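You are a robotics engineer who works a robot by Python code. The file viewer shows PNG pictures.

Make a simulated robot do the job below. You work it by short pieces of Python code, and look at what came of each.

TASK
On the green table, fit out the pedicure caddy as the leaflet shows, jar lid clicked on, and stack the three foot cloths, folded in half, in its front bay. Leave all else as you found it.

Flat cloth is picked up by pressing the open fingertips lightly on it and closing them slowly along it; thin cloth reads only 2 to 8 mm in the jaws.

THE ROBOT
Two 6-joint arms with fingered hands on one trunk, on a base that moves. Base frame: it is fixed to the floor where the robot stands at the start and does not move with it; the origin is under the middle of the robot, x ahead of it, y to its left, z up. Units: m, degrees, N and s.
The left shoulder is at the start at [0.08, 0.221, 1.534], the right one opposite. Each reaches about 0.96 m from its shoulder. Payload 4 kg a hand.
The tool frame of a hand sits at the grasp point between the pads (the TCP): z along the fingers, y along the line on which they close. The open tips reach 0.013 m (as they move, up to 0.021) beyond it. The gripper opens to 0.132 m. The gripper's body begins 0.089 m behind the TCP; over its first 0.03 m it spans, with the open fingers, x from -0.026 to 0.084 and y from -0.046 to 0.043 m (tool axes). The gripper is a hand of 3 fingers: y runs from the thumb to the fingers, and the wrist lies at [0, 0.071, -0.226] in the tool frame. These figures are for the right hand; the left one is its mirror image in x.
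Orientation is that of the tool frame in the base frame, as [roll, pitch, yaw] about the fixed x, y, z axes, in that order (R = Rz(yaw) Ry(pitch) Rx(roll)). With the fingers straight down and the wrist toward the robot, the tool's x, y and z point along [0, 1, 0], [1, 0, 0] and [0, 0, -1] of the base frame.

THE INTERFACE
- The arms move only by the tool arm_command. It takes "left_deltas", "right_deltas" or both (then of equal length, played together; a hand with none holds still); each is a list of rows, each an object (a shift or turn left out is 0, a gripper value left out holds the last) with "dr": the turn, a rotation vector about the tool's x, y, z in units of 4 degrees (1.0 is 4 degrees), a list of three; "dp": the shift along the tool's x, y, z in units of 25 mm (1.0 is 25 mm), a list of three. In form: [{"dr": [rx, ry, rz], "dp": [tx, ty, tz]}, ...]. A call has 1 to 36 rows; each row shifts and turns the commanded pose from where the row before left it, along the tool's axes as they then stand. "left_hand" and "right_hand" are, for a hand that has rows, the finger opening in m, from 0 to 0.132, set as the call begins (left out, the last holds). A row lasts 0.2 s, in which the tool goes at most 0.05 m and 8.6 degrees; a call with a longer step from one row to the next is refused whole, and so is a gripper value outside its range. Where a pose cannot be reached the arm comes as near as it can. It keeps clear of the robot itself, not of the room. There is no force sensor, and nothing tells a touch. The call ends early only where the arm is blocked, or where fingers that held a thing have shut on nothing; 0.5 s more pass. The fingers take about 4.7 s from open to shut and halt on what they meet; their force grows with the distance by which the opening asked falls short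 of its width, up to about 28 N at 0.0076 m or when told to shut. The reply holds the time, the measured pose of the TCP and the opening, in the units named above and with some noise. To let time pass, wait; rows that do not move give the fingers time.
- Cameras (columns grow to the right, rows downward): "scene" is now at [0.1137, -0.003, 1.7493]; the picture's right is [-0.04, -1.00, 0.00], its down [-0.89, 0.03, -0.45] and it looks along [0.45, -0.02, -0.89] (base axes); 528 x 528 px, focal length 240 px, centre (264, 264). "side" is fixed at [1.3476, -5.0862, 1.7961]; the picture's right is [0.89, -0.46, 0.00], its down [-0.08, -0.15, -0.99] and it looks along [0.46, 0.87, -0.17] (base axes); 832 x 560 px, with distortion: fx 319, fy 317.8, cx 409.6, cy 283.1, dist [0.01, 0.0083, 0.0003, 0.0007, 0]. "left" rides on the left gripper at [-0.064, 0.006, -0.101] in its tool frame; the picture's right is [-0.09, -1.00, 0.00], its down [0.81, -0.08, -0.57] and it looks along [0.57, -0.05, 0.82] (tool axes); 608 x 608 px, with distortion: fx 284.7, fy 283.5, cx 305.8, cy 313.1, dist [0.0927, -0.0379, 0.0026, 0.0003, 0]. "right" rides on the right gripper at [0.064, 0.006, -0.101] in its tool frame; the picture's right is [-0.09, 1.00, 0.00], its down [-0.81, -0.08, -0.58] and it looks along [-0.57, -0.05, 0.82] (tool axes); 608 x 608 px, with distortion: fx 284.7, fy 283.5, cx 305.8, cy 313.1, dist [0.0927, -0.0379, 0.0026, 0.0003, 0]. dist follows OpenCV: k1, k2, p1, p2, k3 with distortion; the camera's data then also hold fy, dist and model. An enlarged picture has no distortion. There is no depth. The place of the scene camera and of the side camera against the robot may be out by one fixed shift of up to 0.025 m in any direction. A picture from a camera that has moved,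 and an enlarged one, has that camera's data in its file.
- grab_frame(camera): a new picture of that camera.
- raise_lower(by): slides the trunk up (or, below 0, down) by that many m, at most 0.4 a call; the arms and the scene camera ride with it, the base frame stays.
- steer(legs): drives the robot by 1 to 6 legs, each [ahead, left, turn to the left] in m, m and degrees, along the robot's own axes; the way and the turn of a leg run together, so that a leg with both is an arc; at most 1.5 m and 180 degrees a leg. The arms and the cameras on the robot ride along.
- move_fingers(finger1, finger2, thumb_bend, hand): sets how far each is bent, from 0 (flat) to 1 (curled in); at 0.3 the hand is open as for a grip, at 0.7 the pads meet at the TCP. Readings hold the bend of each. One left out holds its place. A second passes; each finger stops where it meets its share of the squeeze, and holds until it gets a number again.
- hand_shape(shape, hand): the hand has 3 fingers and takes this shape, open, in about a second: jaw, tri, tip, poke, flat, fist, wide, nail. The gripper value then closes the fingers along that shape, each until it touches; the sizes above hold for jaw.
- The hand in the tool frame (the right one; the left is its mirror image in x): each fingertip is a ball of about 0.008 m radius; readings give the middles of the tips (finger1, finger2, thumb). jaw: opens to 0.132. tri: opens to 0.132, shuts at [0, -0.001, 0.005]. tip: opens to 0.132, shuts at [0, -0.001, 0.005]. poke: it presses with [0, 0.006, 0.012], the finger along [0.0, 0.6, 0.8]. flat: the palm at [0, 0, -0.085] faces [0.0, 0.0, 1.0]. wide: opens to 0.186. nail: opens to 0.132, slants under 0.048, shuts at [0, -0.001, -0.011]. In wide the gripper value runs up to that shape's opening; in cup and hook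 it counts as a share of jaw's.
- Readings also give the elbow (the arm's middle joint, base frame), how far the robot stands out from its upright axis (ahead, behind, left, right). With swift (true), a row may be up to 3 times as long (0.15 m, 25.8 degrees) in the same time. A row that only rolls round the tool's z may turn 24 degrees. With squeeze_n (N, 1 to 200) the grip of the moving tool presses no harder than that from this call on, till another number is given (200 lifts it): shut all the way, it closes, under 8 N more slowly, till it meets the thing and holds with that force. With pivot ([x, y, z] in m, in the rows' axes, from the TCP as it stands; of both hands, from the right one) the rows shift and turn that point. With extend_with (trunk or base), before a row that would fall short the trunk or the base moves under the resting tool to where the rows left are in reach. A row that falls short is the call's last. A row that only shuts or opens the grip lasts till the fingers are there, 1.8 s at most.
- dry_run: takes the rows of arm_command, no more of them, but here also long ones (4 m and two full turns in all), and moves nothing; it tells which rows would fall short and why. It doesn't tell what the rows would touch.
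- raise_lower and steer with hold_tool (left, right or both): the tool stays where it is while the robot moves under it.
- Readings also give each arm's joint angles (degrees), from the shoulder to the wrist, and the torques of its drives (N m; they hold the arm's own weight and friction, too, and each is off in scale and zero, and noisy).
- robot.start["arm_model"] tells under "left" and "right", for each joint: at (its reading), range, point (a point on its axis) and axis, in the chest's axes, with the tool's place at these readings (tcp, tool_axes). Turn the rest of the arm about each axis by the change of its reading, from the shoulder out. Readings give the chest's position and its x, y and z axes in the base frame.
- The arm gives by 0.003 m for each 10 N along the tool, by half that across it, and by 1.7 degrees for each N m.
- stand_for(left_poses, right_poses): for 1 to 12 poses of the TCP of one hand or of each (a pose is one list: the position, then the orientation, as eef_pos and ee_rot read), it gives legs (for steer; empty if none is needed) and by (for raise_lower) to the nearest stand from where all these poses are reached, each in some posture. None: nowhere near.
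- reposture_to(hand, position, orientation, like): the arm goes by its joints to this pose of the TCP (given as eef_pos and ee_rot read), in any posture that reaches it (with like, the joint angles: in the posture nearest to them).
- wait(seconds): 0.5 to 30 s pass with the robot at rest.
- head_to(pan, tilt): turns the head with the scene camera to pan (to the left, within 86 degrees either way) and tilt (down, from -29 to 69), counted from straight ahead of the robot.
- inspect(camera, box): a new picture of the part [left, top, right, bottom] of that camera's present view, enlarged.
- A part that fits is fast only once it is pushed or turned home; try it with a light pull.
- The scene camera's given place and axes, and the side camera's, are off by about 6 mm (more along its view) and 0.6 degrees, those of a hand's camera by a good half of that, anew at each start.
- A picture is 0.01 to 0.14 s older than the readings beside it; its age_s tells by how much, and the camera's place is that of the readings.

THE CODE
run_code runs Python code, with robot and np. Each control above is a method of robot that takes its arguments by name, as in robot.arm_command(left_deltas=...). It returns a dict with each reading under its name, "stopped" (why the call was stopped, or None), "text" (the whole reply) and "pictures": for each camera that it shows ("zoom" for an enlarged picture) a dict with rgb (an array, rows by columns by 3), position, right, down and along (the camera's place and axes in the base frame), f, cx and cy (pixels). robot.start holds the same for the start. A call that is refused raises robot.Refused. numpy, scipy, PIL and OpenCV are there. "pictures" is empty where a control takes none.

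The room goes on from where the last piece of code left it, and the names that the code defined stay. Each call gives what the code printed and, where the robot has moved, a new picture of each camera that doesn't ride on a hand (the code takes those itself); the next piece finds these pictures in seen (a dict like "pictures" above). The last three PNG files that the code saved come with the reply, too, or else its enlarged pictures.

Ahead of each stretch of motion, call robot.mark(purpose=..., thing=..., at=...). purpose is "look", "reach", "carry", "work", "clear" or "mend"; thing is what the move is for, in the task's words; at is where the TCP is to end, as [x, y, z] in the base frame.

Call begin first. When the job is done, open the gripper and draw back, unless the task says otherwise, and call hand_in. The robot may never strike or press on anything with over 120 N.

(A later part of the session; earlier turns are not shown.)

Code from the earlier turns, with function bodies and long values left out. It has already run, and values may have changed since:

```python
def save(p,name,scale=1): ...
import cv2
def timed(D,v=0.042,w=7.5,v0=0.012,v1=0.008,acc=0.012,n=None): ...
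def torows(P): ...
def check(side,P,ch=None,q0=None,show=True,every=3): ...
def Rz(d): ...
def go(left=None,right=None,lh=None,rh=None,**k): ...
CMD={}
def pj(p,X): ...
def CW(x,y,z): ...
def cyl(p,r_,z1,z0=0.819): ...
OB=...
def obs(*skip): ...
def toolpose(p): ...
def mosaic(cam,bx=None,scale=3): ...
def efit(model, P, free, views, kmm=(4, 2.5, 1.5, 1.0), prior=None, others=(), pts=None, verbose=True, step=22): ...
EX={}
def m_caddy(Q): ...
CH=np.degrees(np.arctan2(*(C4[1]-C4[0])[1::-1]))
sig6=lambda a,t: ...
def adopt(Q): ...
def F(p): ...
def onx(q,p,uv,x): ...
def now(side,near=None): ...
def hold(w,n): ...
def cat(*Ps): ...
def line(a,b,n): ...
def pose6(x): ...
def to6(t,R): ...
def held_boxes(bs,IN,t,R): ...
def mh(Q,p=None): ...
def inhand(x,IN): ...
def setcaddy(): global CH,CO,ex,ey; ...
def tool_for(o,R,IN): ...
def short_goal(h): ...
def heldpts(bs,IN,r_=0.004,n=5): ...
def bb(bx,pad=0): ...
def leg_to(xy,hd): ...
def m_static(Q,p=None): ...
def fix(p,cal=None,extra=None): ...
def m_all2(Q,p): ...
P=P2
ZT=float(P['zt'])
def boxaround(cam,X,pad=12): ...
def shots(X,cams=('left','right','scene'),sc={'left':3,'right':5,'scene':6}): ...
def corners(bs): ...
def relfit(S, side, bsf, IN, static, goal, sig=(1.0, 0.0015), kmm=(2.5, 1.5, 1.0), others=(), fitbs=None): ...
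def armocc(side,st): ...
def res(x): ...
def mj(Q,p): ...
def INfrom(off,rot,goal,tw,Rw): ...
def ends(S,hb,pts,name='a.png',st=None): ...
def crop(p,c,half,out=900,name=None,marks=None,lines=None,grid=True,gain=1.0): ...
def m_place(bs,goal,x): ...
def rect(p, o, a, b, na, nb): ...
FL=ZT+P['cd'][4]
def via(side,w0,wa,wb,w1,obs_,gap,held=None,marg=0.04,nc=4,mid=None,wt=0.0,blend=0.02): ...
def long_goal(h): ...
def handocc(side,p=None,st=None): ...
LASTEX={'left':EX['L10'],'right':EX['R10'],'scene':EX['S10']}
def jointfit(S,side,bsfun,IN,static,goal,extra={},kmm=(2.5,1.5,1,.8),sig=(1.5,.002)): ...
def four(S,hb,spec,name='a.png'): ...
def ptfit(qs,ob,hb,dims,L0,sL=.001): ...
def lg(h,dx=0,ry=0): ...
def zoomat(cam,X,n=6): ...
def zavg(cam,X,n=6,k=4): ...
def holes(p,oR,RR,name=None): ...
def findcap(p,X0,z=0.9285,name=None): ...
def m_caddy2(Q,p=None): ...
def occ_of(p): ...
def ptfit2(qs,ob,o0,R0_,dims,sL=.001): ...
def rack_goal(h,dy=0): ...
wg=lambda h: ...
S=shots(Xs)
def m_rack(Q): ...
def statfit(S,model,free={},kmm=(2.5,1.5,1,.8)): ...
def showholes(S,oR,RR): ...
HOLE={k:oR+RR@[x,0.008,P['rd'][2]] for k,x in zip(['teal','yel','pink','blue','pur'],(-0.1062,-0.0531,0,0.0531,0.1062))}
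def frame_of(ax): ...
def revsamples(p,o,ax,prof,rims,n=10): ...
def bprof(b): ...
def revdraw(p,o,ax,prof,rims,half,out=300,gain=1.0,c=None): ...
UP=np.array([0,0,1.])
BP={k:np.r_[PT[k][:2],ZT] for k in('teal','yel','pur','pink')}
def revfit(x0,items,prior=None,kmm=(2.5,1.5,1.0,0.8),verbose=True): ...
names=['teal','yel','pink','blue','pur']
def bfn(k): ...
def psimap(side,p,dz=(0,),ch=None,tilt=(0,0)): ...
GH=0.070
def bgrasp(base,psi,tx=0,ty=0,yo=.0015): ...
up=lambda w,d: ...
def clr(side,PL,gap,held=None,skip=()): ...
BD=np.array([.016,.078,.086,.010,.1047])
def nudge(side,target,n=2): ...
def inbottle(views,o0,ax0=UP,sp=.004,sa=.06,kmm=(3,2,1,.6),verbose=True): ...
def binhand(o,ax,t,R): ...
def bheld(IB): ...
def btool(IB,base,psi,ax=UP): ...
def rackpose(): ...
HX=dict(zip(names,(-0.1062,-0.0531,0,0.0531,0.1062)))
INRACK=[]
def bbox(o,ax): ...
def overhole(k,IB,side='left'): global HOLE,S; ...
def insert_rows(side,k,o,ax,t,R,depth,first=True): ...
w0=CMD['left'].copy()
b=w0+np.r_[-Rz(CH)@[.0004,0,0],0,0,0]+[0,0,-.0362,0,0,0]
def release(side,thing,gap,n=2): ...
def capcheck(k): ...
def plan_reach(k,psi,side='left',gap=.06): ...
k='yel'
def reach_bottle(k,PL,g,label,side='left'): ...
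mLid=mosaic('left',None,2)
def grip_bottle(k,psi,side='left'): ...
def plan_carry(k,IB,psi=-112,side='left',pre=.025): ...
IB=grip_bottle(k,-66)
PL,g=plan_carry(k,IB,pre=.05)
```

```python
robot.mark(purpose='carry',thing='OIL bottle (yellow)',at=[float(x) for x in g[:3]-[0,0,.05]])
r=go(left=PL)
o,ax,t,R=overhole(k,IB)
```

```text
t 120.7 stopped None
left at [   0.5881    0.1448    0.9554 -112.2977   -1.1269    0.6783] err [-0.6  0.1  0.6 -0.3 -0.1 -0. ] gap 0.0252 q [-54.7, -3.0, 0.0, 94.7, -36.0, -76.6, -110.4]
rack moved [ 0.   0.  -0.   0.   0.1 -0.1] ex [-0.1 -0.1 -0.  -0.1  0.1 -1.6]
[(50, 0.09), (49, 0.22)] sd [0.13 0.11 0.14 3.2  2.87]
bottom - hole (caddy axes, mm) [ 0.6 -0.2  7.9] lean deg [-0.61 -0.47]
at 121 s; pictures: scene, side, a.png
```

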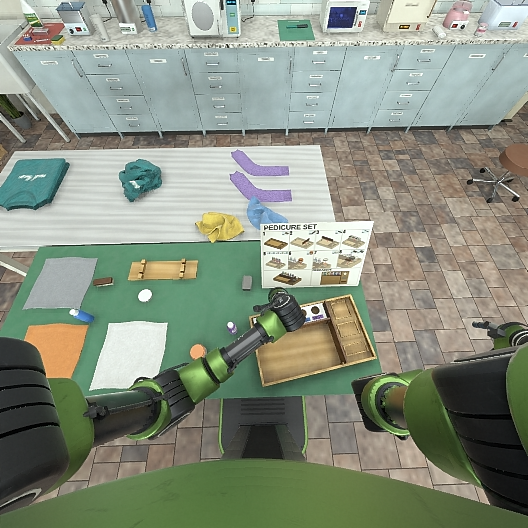

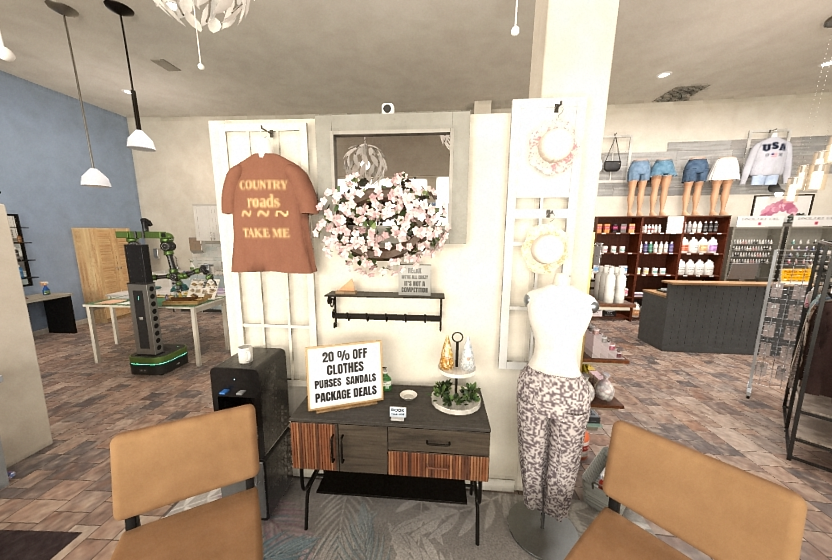

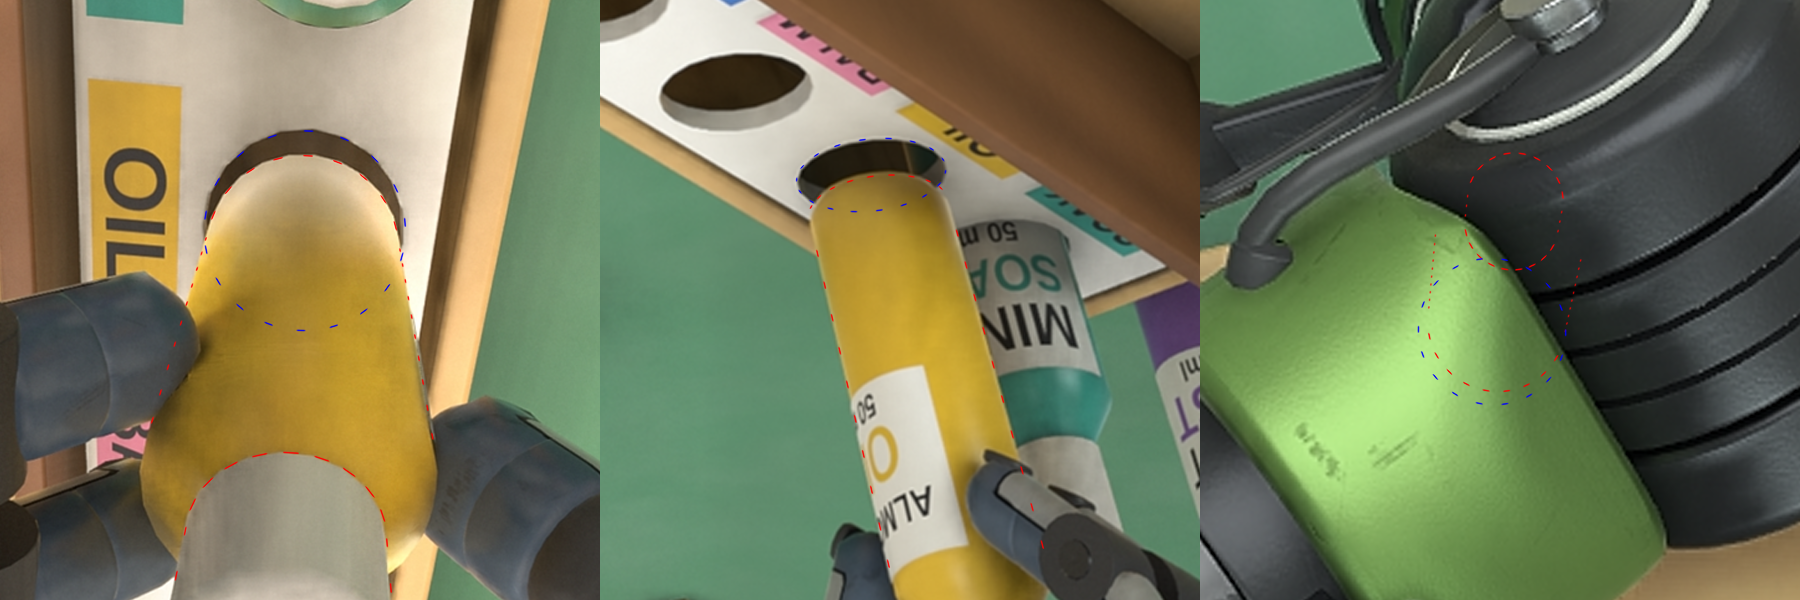

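```python
def insert(k,o,ax,t,R,side='left'):
    IB,w0,a,b=insert_rows(side,k,o,ax,t,R,.0418)
    zz=np.array([0,.004,.008,.016,.028,.039,.0458])/.0458
    PL=cat(line(w0,a,1),a+(b-a)*zz[:,None]);return go(**{side:PL})
r=insert(k,o,ax,t,R)
capcheck(k)
```

```text
t 122.6 stopped None
left at [   0.5886    0.1454    0.9057 -112.1881   -1.2718    1.3828] err [-0.5  0.2  0.6 -0.2 -0.1  0. ] gap 0.0243 q [-54.6, -1.3, 0.0, 84.6, -37.2, -70.4, -105.8]
[(44, 0.07), (34, 0.16)] sd [0.39 0.28 0.17 8.51 6.59]
off hole mm [ 1.4 -0.4] foot below plate top mm 42.0 lean [-1.1  1. ]
at 123 s; pictures: scene, side, a.png
```

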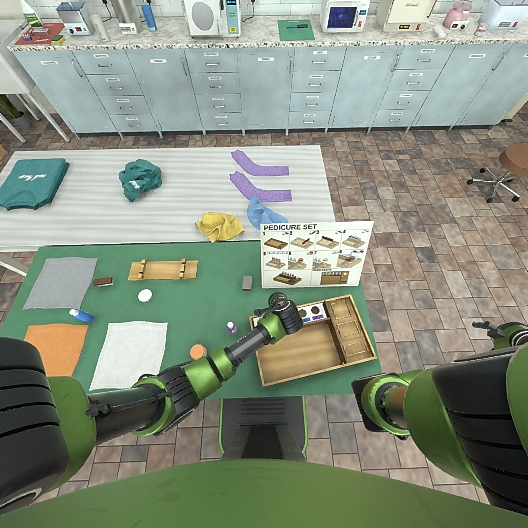

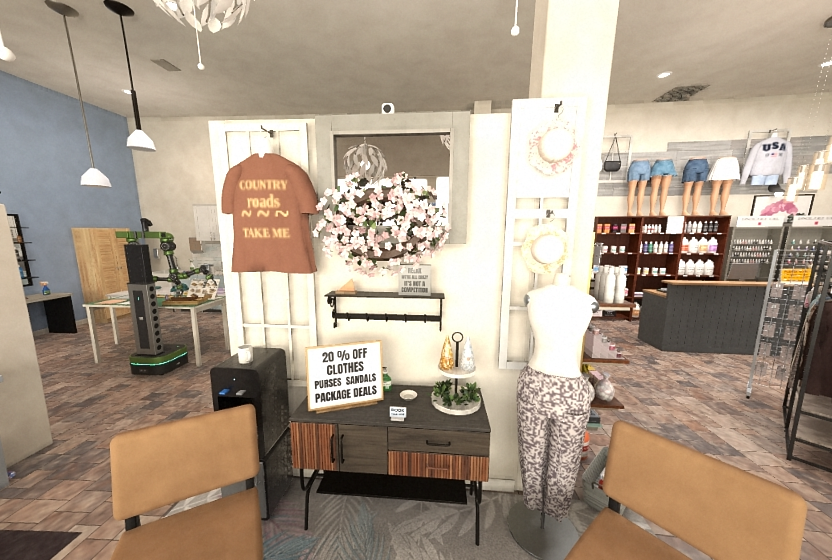

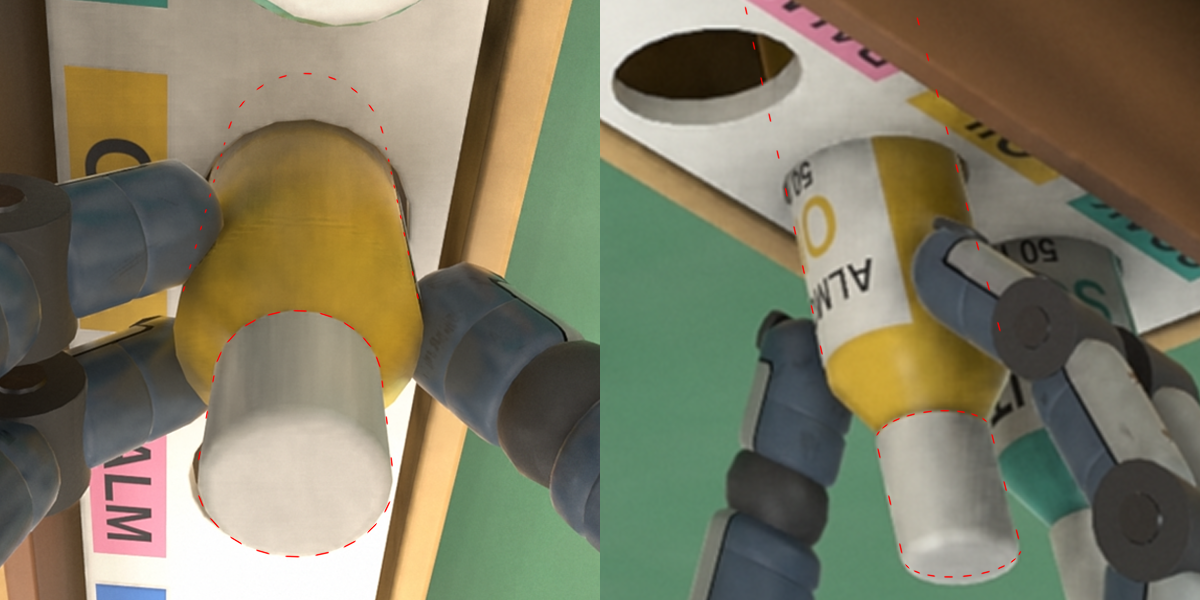

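```python
r=release('left','OIL bottle (yellow)',.042)
INRACK.append(k);OB[k]=cyl(HOLE[k],.016,FL+.106)
k='pink';PL,g=plan_reach(k,-80)
d=robot.dry_run(left_deltas=torows(PL));print(d['text'][:600])
save(np.zeros((8,8,3),np.uint8),'a.png')
```

```text
t 124.0 stopped None
left at [   0.5884    0.1454    0.9054 -112.2866   -1.2315    1.4775] err [-0.7  0.2  0.3 -0.3 -0.1  0.1] gap 0.0417 q [-54.6, -1.3, 0.0, 84.5, -37.2, -70.3, -105.8]
q [ -54.   -2.   95.  -35.  -78. -112.] margin [ 53.  64.  52. 129.  37.  60.]
q [-76. -51. 125. -34. -96. -57.] margin [ 31.  15.  22. 130.  19. 115.]
clear [0.02  0.042 0.052 0.051 0.047 0.047 0.056 0.051 0.05  0.058 0.07  0.085 0.087 0.074 0.062 0.048] max tilt 2 len 0.38
0 [   0.589    0.145    0.905 -112.      -1.158    1.338] [ -54.   -1.   84.  -37.  -70. -106.] elbow [0.23 0.07 1.21] 
4 [   0.536    0.144    1.    -105.545    1.932    0.387] [ -57.  -10.  108.  -40.  -87. -108.] elbow [0.17 0.07 1.21] 
8 [  0.373   0.118   0.984 -91.253   2.247  -0.061] [-67. -32. 121. -42. -95. -83.] elbow [0.03 0.1  1.25] 
12 [  0.238   0.12    0.953 -80.003   0.     -0.   ] [-76. -50. 122. -34. -94. -56.] elbow [-0.05  0.16  1.32] 
15 [  0.238   0.12    0.897 -80.      0.      0.   ] [-77. -46. 111. -34. -88. -52.] elbow [-0.03  0.15  1.3 ] 
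left rows 15 worst margin(deg,row,joint) (np.float64(15.8), 10, 4) err 0.0000 max dq 8.1 min elbow z 1.21
clear {'hand:caddy': (0.019, 0), 'hand:long': (0.002, 0), 'hand:rack': (0.017, 0), 'hand:pink': (0.004, 15), 'hand:jar': (0.034, 15), 'hand:teal': (0.022, 0), 'hand:yel': (0.003, 0)}
every row is in reach
left fingertips at the last pose, as now bent (base frame): [[0.231, 0.091, 0.892], [0.254, 0.095, 0.892], [0.232, 0.151, 0.892]]
at 124 s; pictures: scene, side, a.png
```

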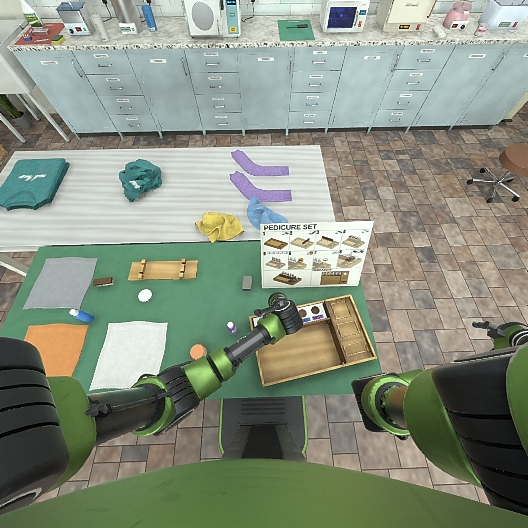

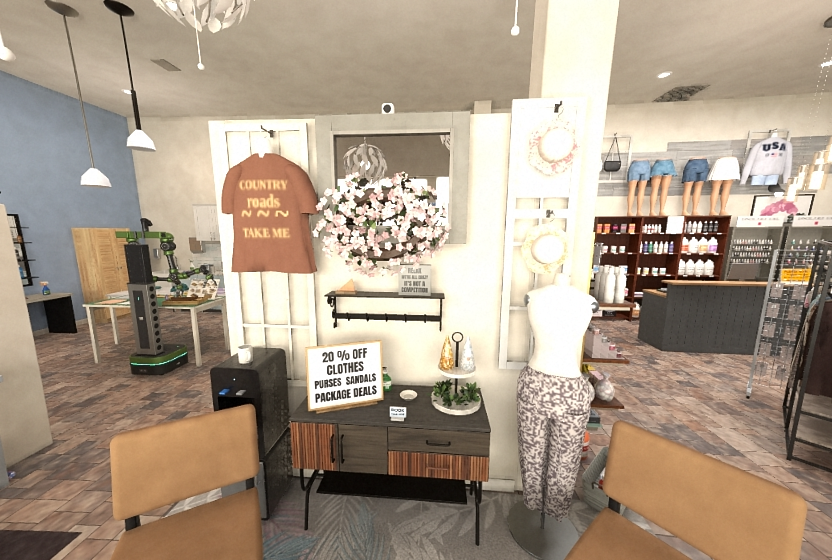

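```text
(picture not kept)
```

```python
reach_bottle(k,PL,g,'BALM bottle (pink)')
mJ=mosaic('left',None,2);mJ['tag']='x';save(mJ,'b.png')
```

```text
t 127.8 stopped None
left at [  0.2365   0.1215   0.8967 -80.2001   0.0815   0.1156] err [-1.8  1.4 -0.  -0.2  0.1  0.1] gap 0.0591 q [-80.2, -46.0, 0.0, 111.4, -32.6, -90.2, -49.4]
[(53, 0.12)] sd [0.16 0.12]
bottle moved in model mm [ 1.7 -0. ]
bottle in tool [2.6 2.6 4.4]
at 128 s; pictures: scene, side, a.png, b.png
```

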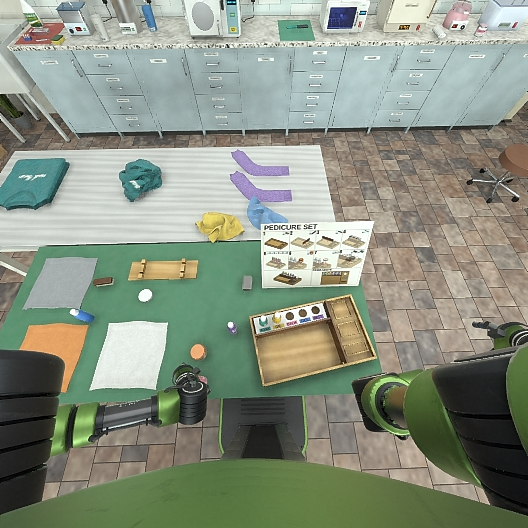

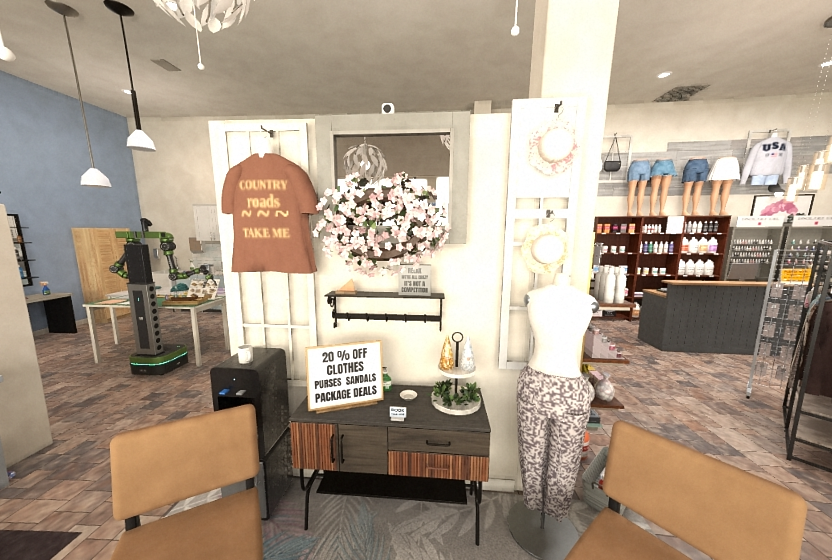

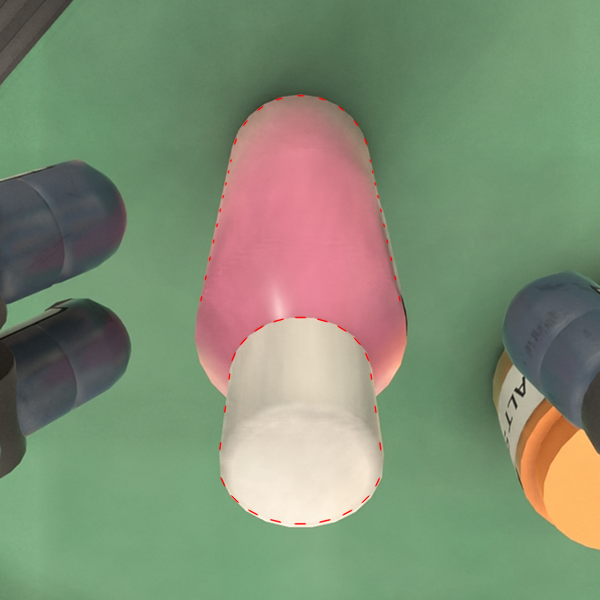

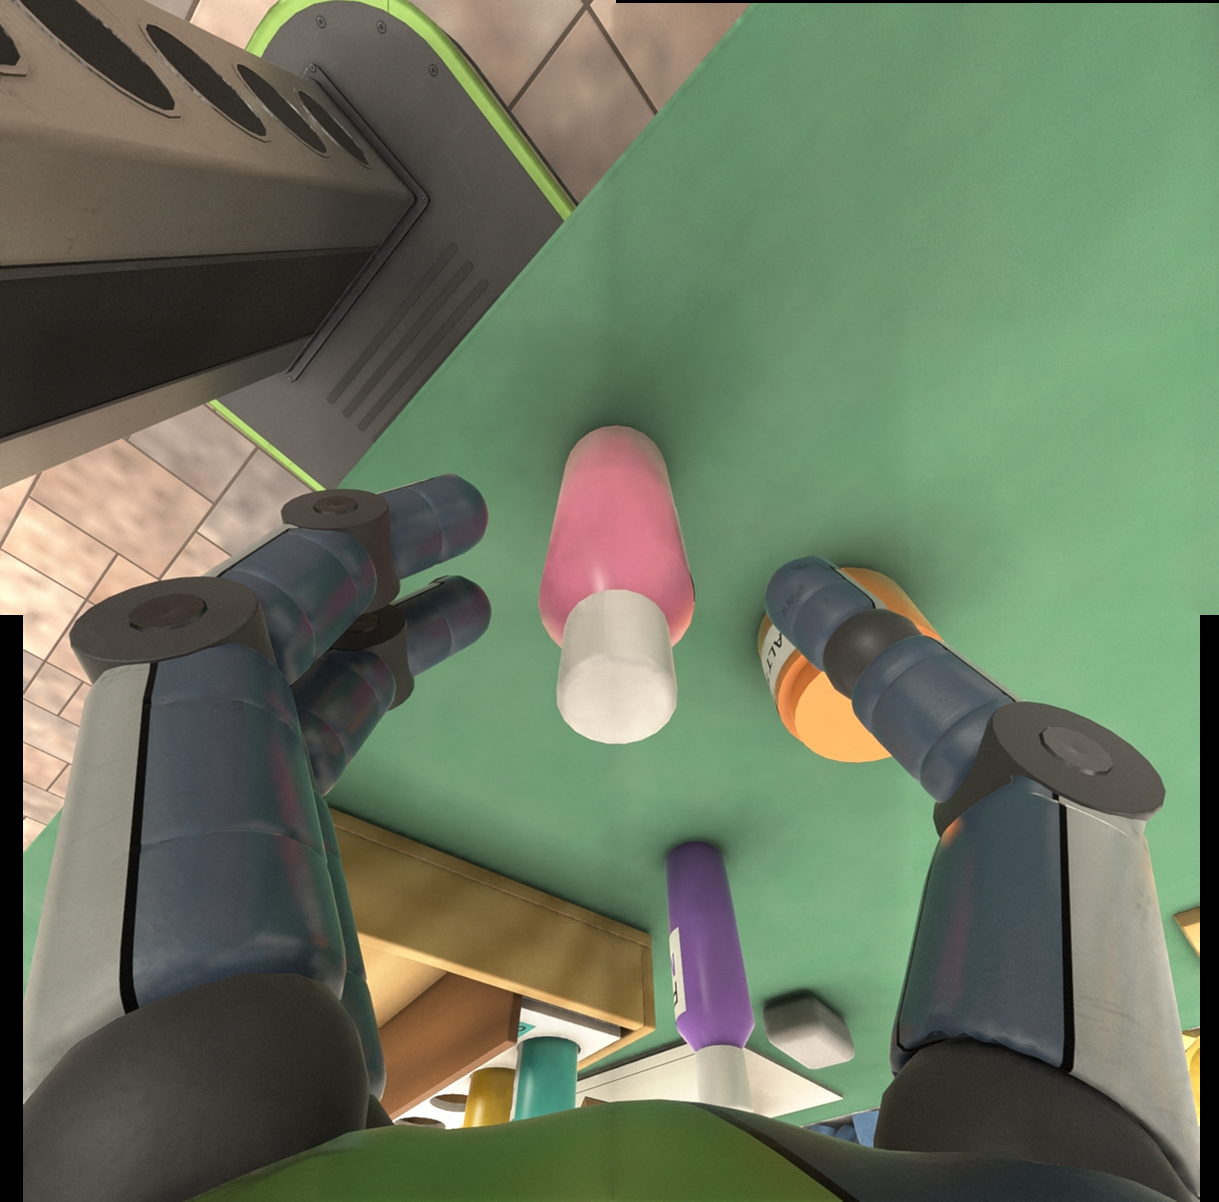

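```python
mS3=mosaic('scene',[0,225,400,410],6);mS3['tag']='S25'
IB=grip_bottle(k,-80)
PL,g=plan_carry(k,IB,pre=.05)
save(cv2.resize(mS3['rgb'],None,fx=.75,fy=.75,interpolation=cv2.INTER_AREA),'a.png')
```

```text
t 130.2 stopped None
left at [  0.2397   0.1203   0.8963 -80.2      0.0985   0.017 ] err [-1.5  1.5 -0.5 -0.4  0.1  0.1] gap 0.0261 q [-80.0, -45.5, 0.0, 111.2, -32.7, -90.4, -49.7]
[(51, 0.08)] sd [0.33 0.14 0.54 4.87 3.09]
base [-0.0003  0.0004  0.0013] axis in tool [-0.003   0.0221 -0.9998] grip pt [-0.6  2.   2.6]
q [-76. -47. 117. -34. -92. -55.] margin [ 31.  19.  30. 130.  23. 117.]
q [ -57.    5.   94.  -36.  -84. -112.] margin [ 50.  71.  53. 128.  31.  60.]
clear [0.033 0.045 0.056 0.065 0.069 0.065 0.048 0.04  0.044 0.049 0.05  0.045 0.042 0.04  0.043 0.04 ] max tilt 1 len 0.45
0 [  0.241   0.119   0.897 -79.831  -0.037  -0.055] [-76. -45. 111. -34. -89. -52.] elbow [-0.03  0.15  1.3 ] 
3 [  0.293   0.108   0.951 -83.456   0.253   0.073] [-74. -42. 120. -36. -96. -64.] elbow [-0.01  0.13  1.28] 
6 [  0.407   0.092   0.974 -92.107   0.05   -0.078] [-70. -26. 117. -39. -97. -82.] elbow [0.07 0.1  1.23] 
9 [   0.52     0.086    1.011 -101.294   -0.029    0.135] [-66. -11. 111. -40. -97. -98.] elbow [0.17 0.07 1.21] 
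12 [   0.629    0.098    1.03  -110.242   -1.145   -0.57 ] [ -61.    4.   99.  -37.  -90. -110.] elbow [0.26 0.06 1.22] 
15 [   0.638    0.125    0.966 -112.      -1.111    0.634] [ -57.    5.   87.  -36.  -79. -108.] elbow [0.27 0.07 1.22] 
16 [   0.638    0.125    0.955 -112.      -1.111    0.634] [ -57.    5.   85.  -37.  -77. -107.] elbow [0.27 0.07 1.22] 
left rows 16 worst margin(deg,row,joint) (np.float64(17.5), 7, 4) err 0.0000 max dq 6.4 min elbow z 1.21
clear {'hand:yel': (0.023, 16), 'held:table': (0.003, 0), 'held:caddy': (0.01, 16), 'held:long': (0.027, 16), 'held:rack': (0.007, 16), 'held:yel': (0.02, 14)}
at 130 s; pictures: scene, side, a.png
```

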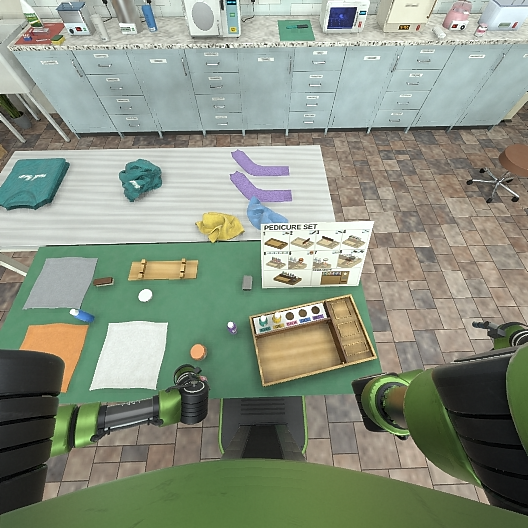

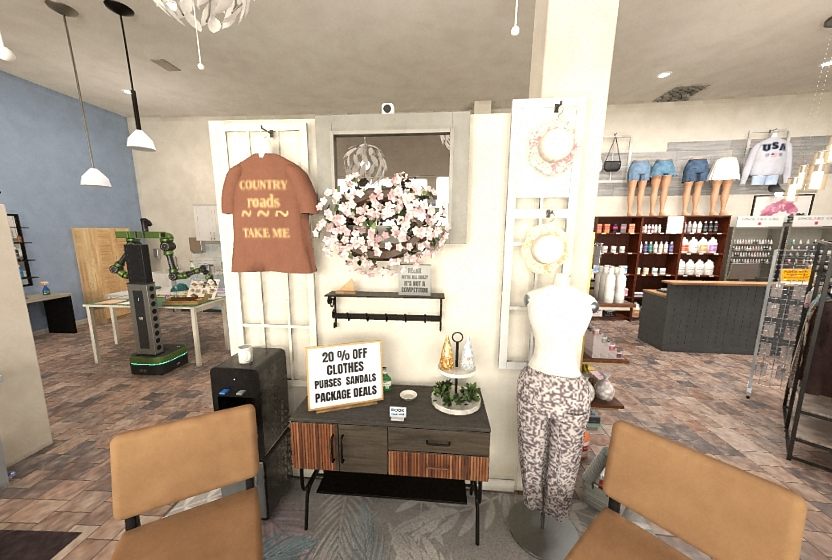

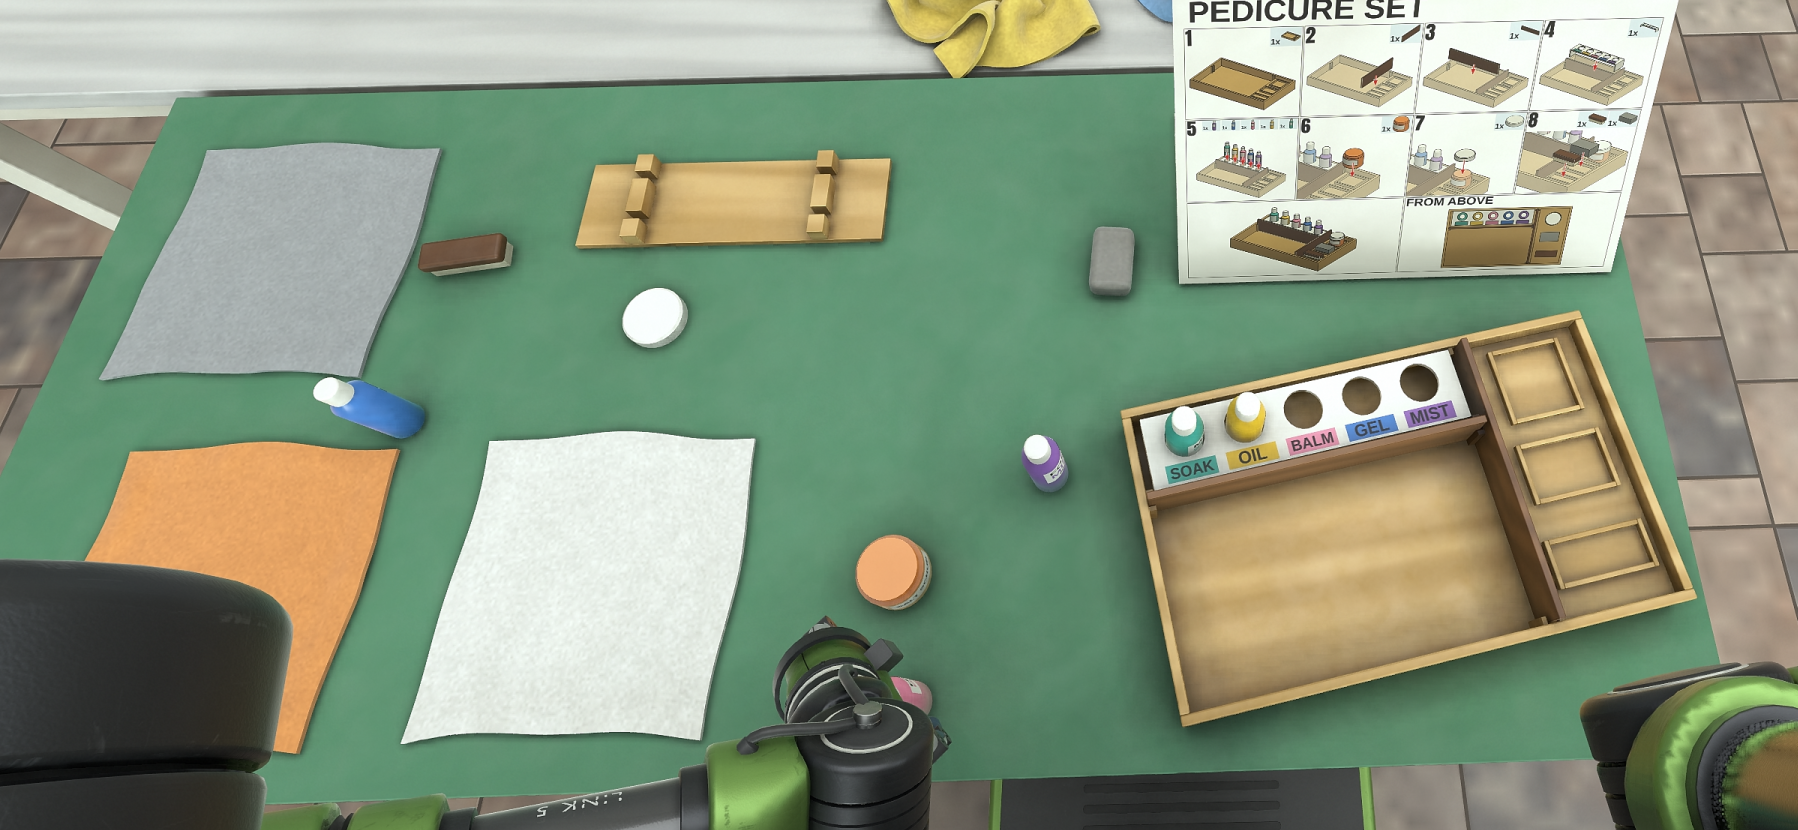

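```python
robot.mark(purpose='carry',thing='BALM bottle (pink)',at=[float(x) for x in g[:3]-[0,0,.05]])
r=go(left=PL)
o,ax,t,R=overhole(k,IB)
```

```text
t 134.4 stopped None
left at [   0.6378    0.1244    0.9548 -112.       -1.1126    0.4495] err [-0.4 -0.5  0.1  0.  -0.  -0.2] gap 0.0255 q [-57.9, 4.6, 0.0, 86.1, -36.9, -77.6, -106.8]
rack moved [ 0.  -0.   0.1  0.1  0.1 -0. ] ex [-0.3  0.2 -0.   2.9 -0.3 -1.4]
[(50, 0.11), (30, 0.31)] sd [0.17 0.11 0.17 3.69 2.89]
bottom - hole (caddy axes, mm) [ 3.  -0.8  7.5] lean deg [-0.37 -0.25]
at 134 s; pictures: scene, side, a.png
```

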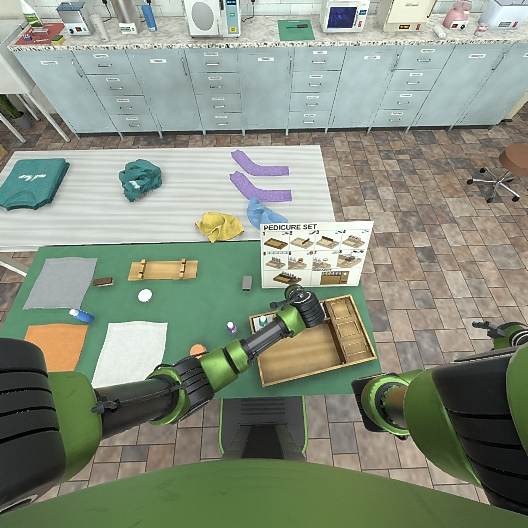

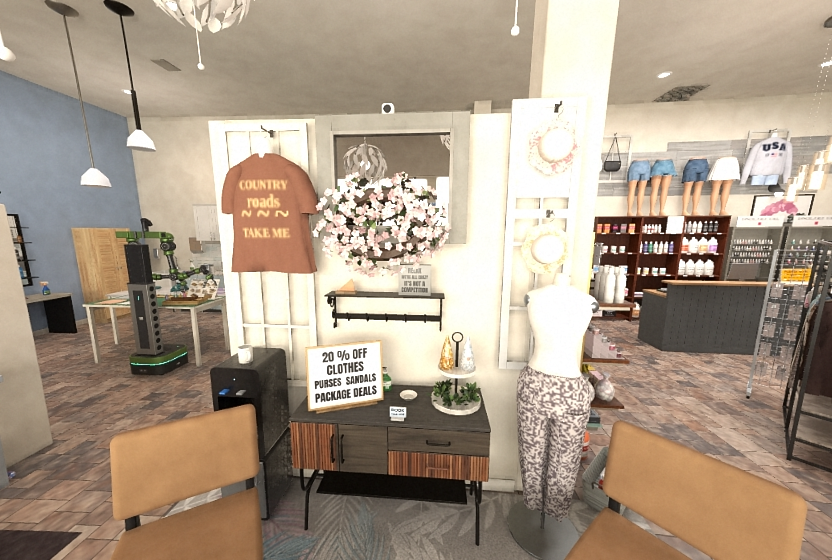

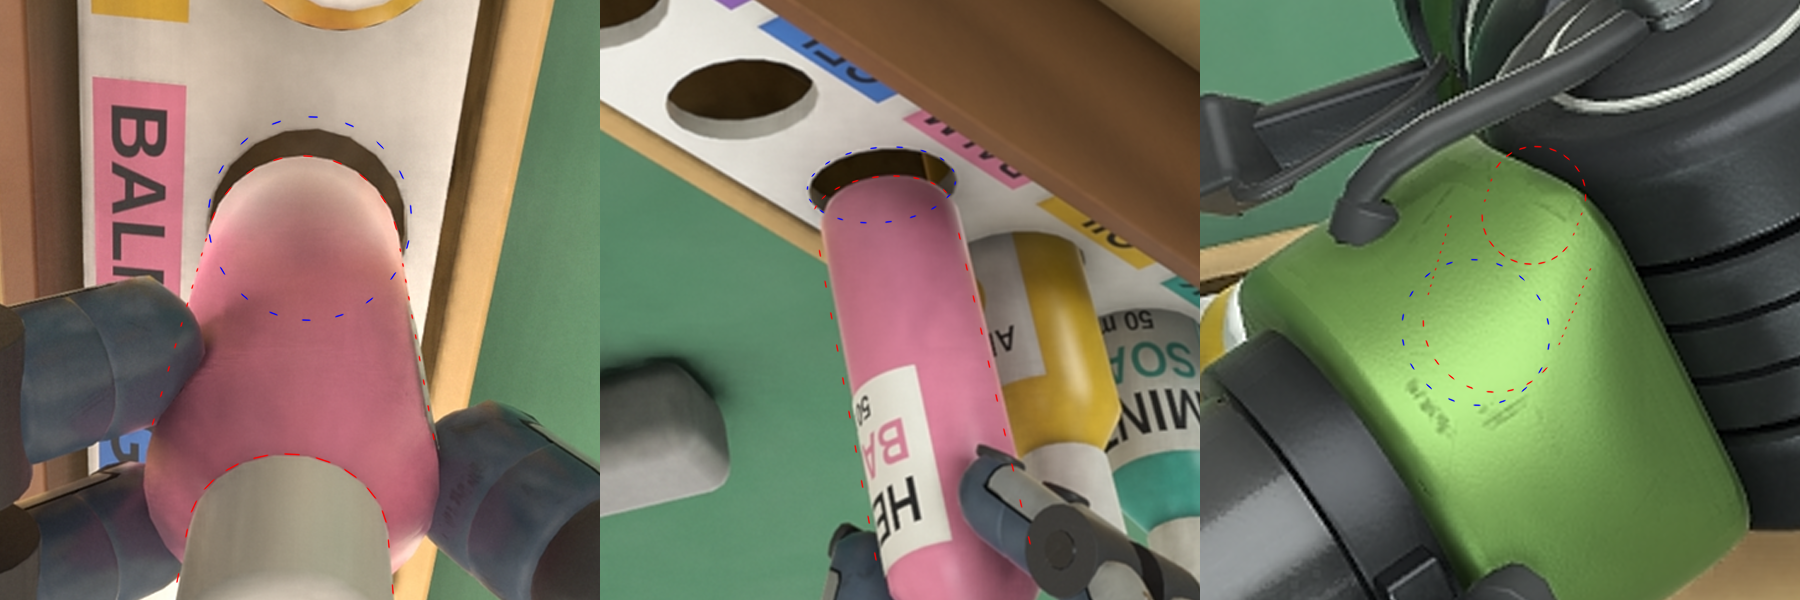

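```python
def fixleft(k,side='left'):
    m=S[side];e=np.r_[-.002,-.001,0,0,0,-.0014];EX[m['tag']]=e
    x=revfit(np.zeros(2),[(m,lambda x:(HOLE[k]+np.r_[x,0],UP,[],[(0,.0172,'near')]))],prior=np.r_[.002,.002],kmm=(1.5,1,.6))
    e=e-np.r_[0,0,0,x,0];EX[m['tag']]=e;LASTEX[side]=e;print('ex mm',(e[3:]*1e3).round(1))
def overhole2(k,IB,side='left',fresh=True):
    global S,HOLE
    if fresh:
        Xs=[CW(x,y,z) for x in(0,0.32) for y in(0.12,0.26) for z in(ZT,ZT+0.13)];S=shots(Xs,('left','right'))
    t,R=toolpose(S[side]);o0=t+R@IB[0];a0=R@IB[1]
    oth=[bbox(o0,a0)]+[bbox(HOLE[j]-[0,0,.044],UP) for j in INRACK];kk='ex_'+S['right']['tag']
    Q=efit(lambda Q,p:m_caddy2(Q)+m_rack(Q),{**P,kk:LASTEX['right'].copy()},[kk,'rk'],[S['right']],kmm=(2.5,1.5,1,.8),others=oth,verbose=False,prior={kk:(LASTEX['right'],sig6(.1,.0005)),'rk':(P['rk'],np.r_[.001,.001,.003,.001,.001,.0001])})
    EX[kk[3:]]=Q[kk];LASTEX['right']=Q[kk];print('rack moved',((Q['rk']-P['rk'])*[57.3,57.3,57.3,1e3,1e3,1e3]).round(1));P['rk']=Q['rk']
    oR,RR=rackpose();HOLE={j:oR+RR@[HX[j],0.008,P['rd'][2]] for j in names}
    fixleft(k)
    o,ax=inbottle([S[c] for c in('left','right')],o0+LASTEX[side][3:],a0,sp=.002,sa=.03,kmm=(2.5,1.5,1,.7))
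    print('bottom - hole (caddy axes, mm)',((o-HOLE[k])@RR*1e3).round(1),'lean deg',np.degrees(ax@RR)[:2].round(2))
    ims=[]
    for c in('left','right'):
        p=F(S[c]);hh=.05 if c=='left' else .06;q=crop(p,pj(p,o+[0,0,.02]),hh*p['f']/((o-p['position'])@p['along']),700);im=q['rgb'].copy()
        X,Dd=revsamples(q,o,ax,*bprof(BD));X2,D2=revsamples(q,HOLE[k],UP,[],[(0,.0173,'all')])
        for XX,DD,col in((X,Dd,(255,0,0)),(X2,D2,(0,0,255))):
            for a,b in zip(pj(q,XX-DD*.0007),pj(q,XX+DD*.0007)): cv2.line(im,tuple((a*16).astype(int).tolist()),tuple((b*16).astype(int).tolist()),col,1,cv2.LINE_AA,4)
        ims.append(im)
    save(np.hstack(ims),'a.png');return o,ax,t,R
o,ax,t,R=overhole2(k,IB,fresh=False)
```

```text
rack moved [-0.   0.  -0.  -0.1  0.   0. ]
[(9, 0.08)] sd [0.23 0.29]
ex mm [ 0.3  0.1 -1.4]
[(50, 0.1), (50, 0.23)] sd [0.13 0.1  0.14 3.21 2.89]
bottom - hole (caddy axes, mm) [ 1.1 -0.7  7.4] lean deg [-0.52 -0.48]
at 134 s; pictures: a.png
```

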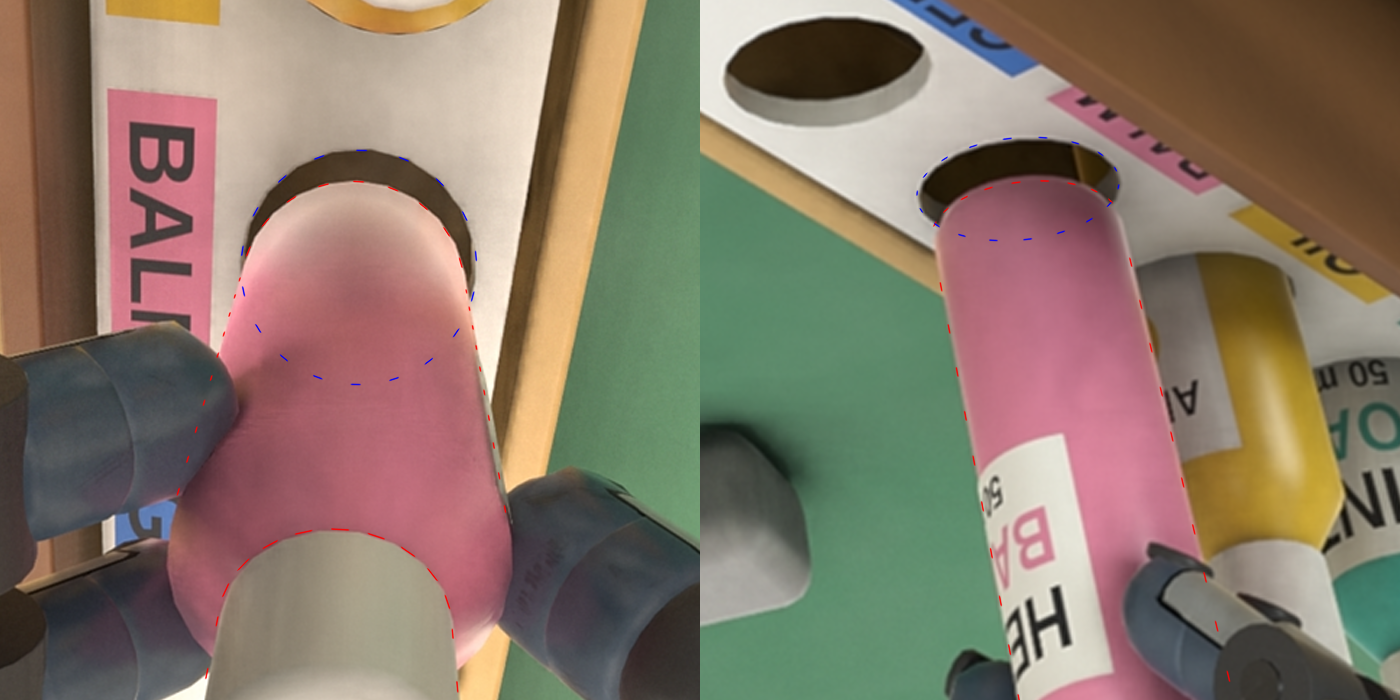

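```python
def debias(ax): a=ax+Rz(CH)@[.01,0,0];return a/np.linalg.norm(a)
r=insert(k,o+Rz(CH)@[.0002,0,0],debias(ax),t,R)
capcheck(k)
```

```text
t 136.4 stopped None
left at [   0.6362    0.1258    0.9058 -112.397    -1.4955    0.8327] err [-1.1 -0.7  0.3 -0.4 -0.   0.2] gap 0.0249 q [-57.4, 5.8, 0.0, 76.4, -37.7, -70.6, -102.5]
[(41, 0.09), (38, 0.16)] sd [0.37 0.29 0.16 8.34 6.87]
off hole mm [-1.1  0.4] foot below plate top mm 41.5 lean [-0.7  0.7]
at 136 s; pictures: scene, side, a.png
```

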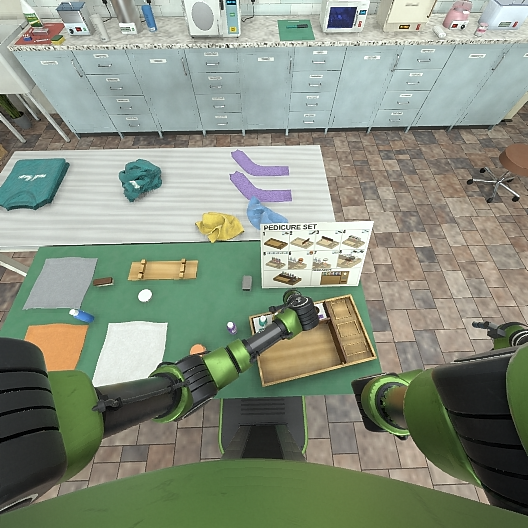

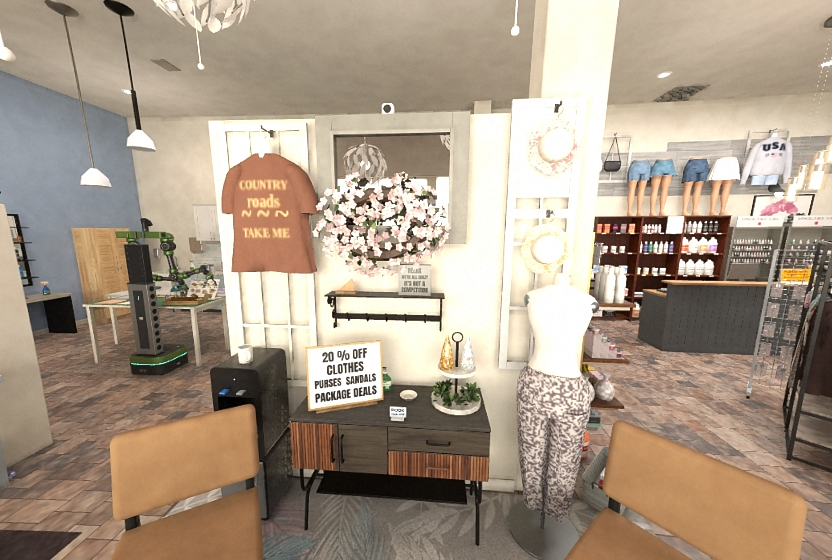

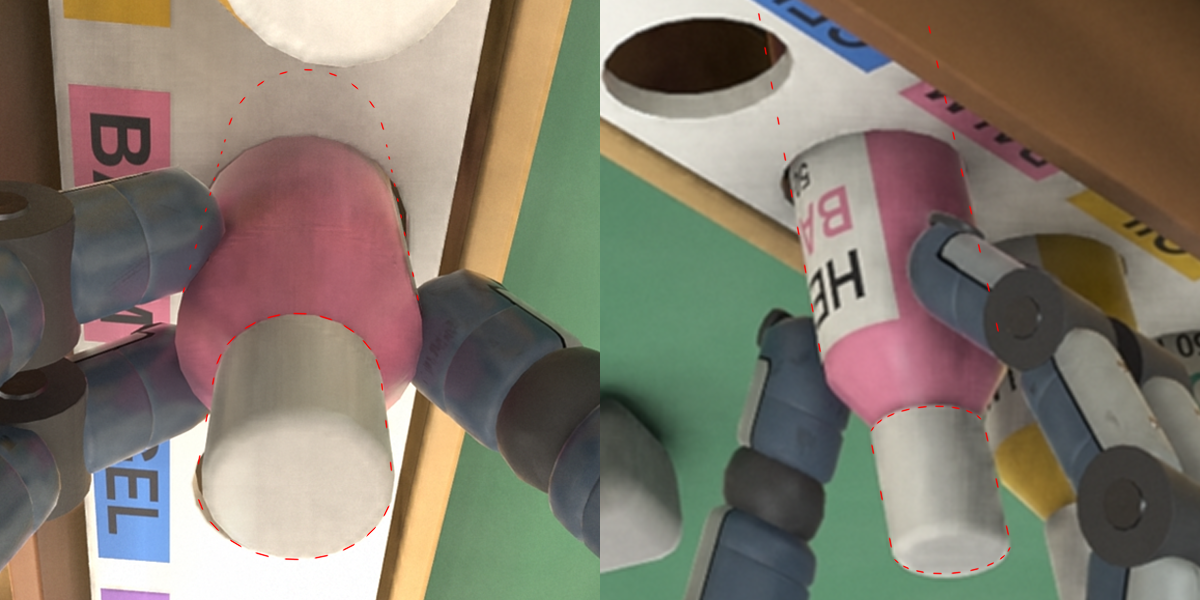

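```python
r=release('left','BALM bottle (pink)',.042)
INRACK.append(k);OB[k]=cyl(HOLE[k],.016,FL+.106)
k='blue';BP[k][:2]+=[.0012,-.0015];OB[k]=cyl(BP[k],.016,ZT+.105);PL,g=plan_reach(k,-38)
save(np.zeros((8,8,3),np.uint8),'a.png')
```

```text
t 137.8 stopped None
left at [   0.6362    0.126     0.9063 -112.497    -1.4941    0.8353] err [-1.1 -0.5  0.8 -0.5 -0.   0.2] gap 0.0414 q [-57.4, 5.8, 0.0, 76.5, -37.7, -70.6, -102.6]
q [ -57.    5.   87.  -36.  -79. -109.] margin [ 50.  71.  60. 128.  36.  63.]
q [  54.   21.   65.  -25.  -53. -140.] margin [ 53.  87.  54. 139.  62.  32.]
clear [0.021 0.043 0.053 0.059 0.075 0.075 0.088 0.12  0.126 0.127 0.121 0.128 0.14  0.1   0.067 0.049] max tilt 17 len 0.86
0 [   0.637    0.126    0.905 -112.      -1.473    0.676] [ -57.    6.   75.  -38.  -70. -102.] elbow [0.28 0.07 1.22] 
4 [   0.602    0.176    0.994 -105.036   -3.949    5.136] [ -49.    4.   94.  -33.  -86. -116.] elbow [0.26 0.08 1.22] 
8 [  0.496   0.298   0.988 -88.98   -8.764  10.603] [ -27.    1.   96.  -32.  -89. -124.] elbow [0.24 0.09 1.21] 
12 [  0.372   0.4     0.967 -73.67  -11.621  11.651] [  -4.    1.   91.  -33.  -84. -130.] elbow [0.23 0.11 1.21] 
16 [  0.235   0.487   0.974 -59.444 -11.833   9.321] [  19.    6.   87.  -34.  -77. -137.] elbow [0.22 0.14 1.22] 
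20 [  0.092   0.561   0.998 -47.46   -6.943   5.303] [  38.   14.   81.  -30.  -69. -141.] elbow [0.19 0.19 1.23] 
24 [ -0.034   0.587   0.951 -38.001  -0.      0.001] [  54.   21.   62.  -26.  -51. -138.] elbow [0.14 0.23 1.25] 
27 [ -0.034   0.587   0.897 -38.      0.      0.   ] [  54.   25.   46.  -31.  -40. -130.] elbow [0.13 0.25 1.27] 
left rows 27 worst margin(deg,row,joint) (np.float64(24.9), 6, 4) err 0.0000 max dq 6.5 min elbow z 1.21
clear {'hand:caddy': (0.019, 0), 'hand:long': (0.003, 0), 'hand:rack': (0.018, 0), 'hand:blue': (0.008, 27), 'hand:yel': (0.02, 0), 'hand:pink': (0.003, 0)}
at 138 s; pictures: scene, side, a.png
```

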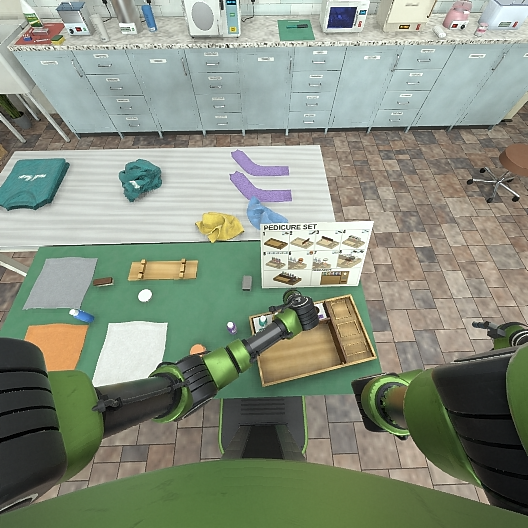

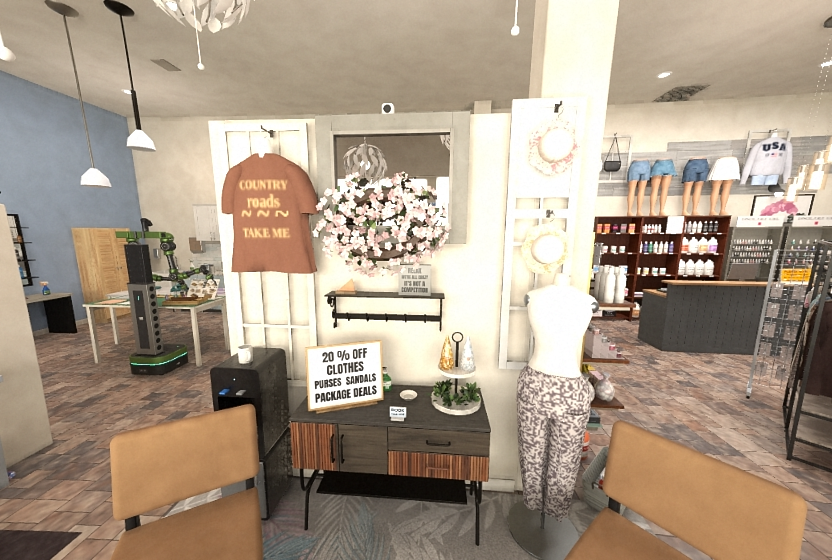

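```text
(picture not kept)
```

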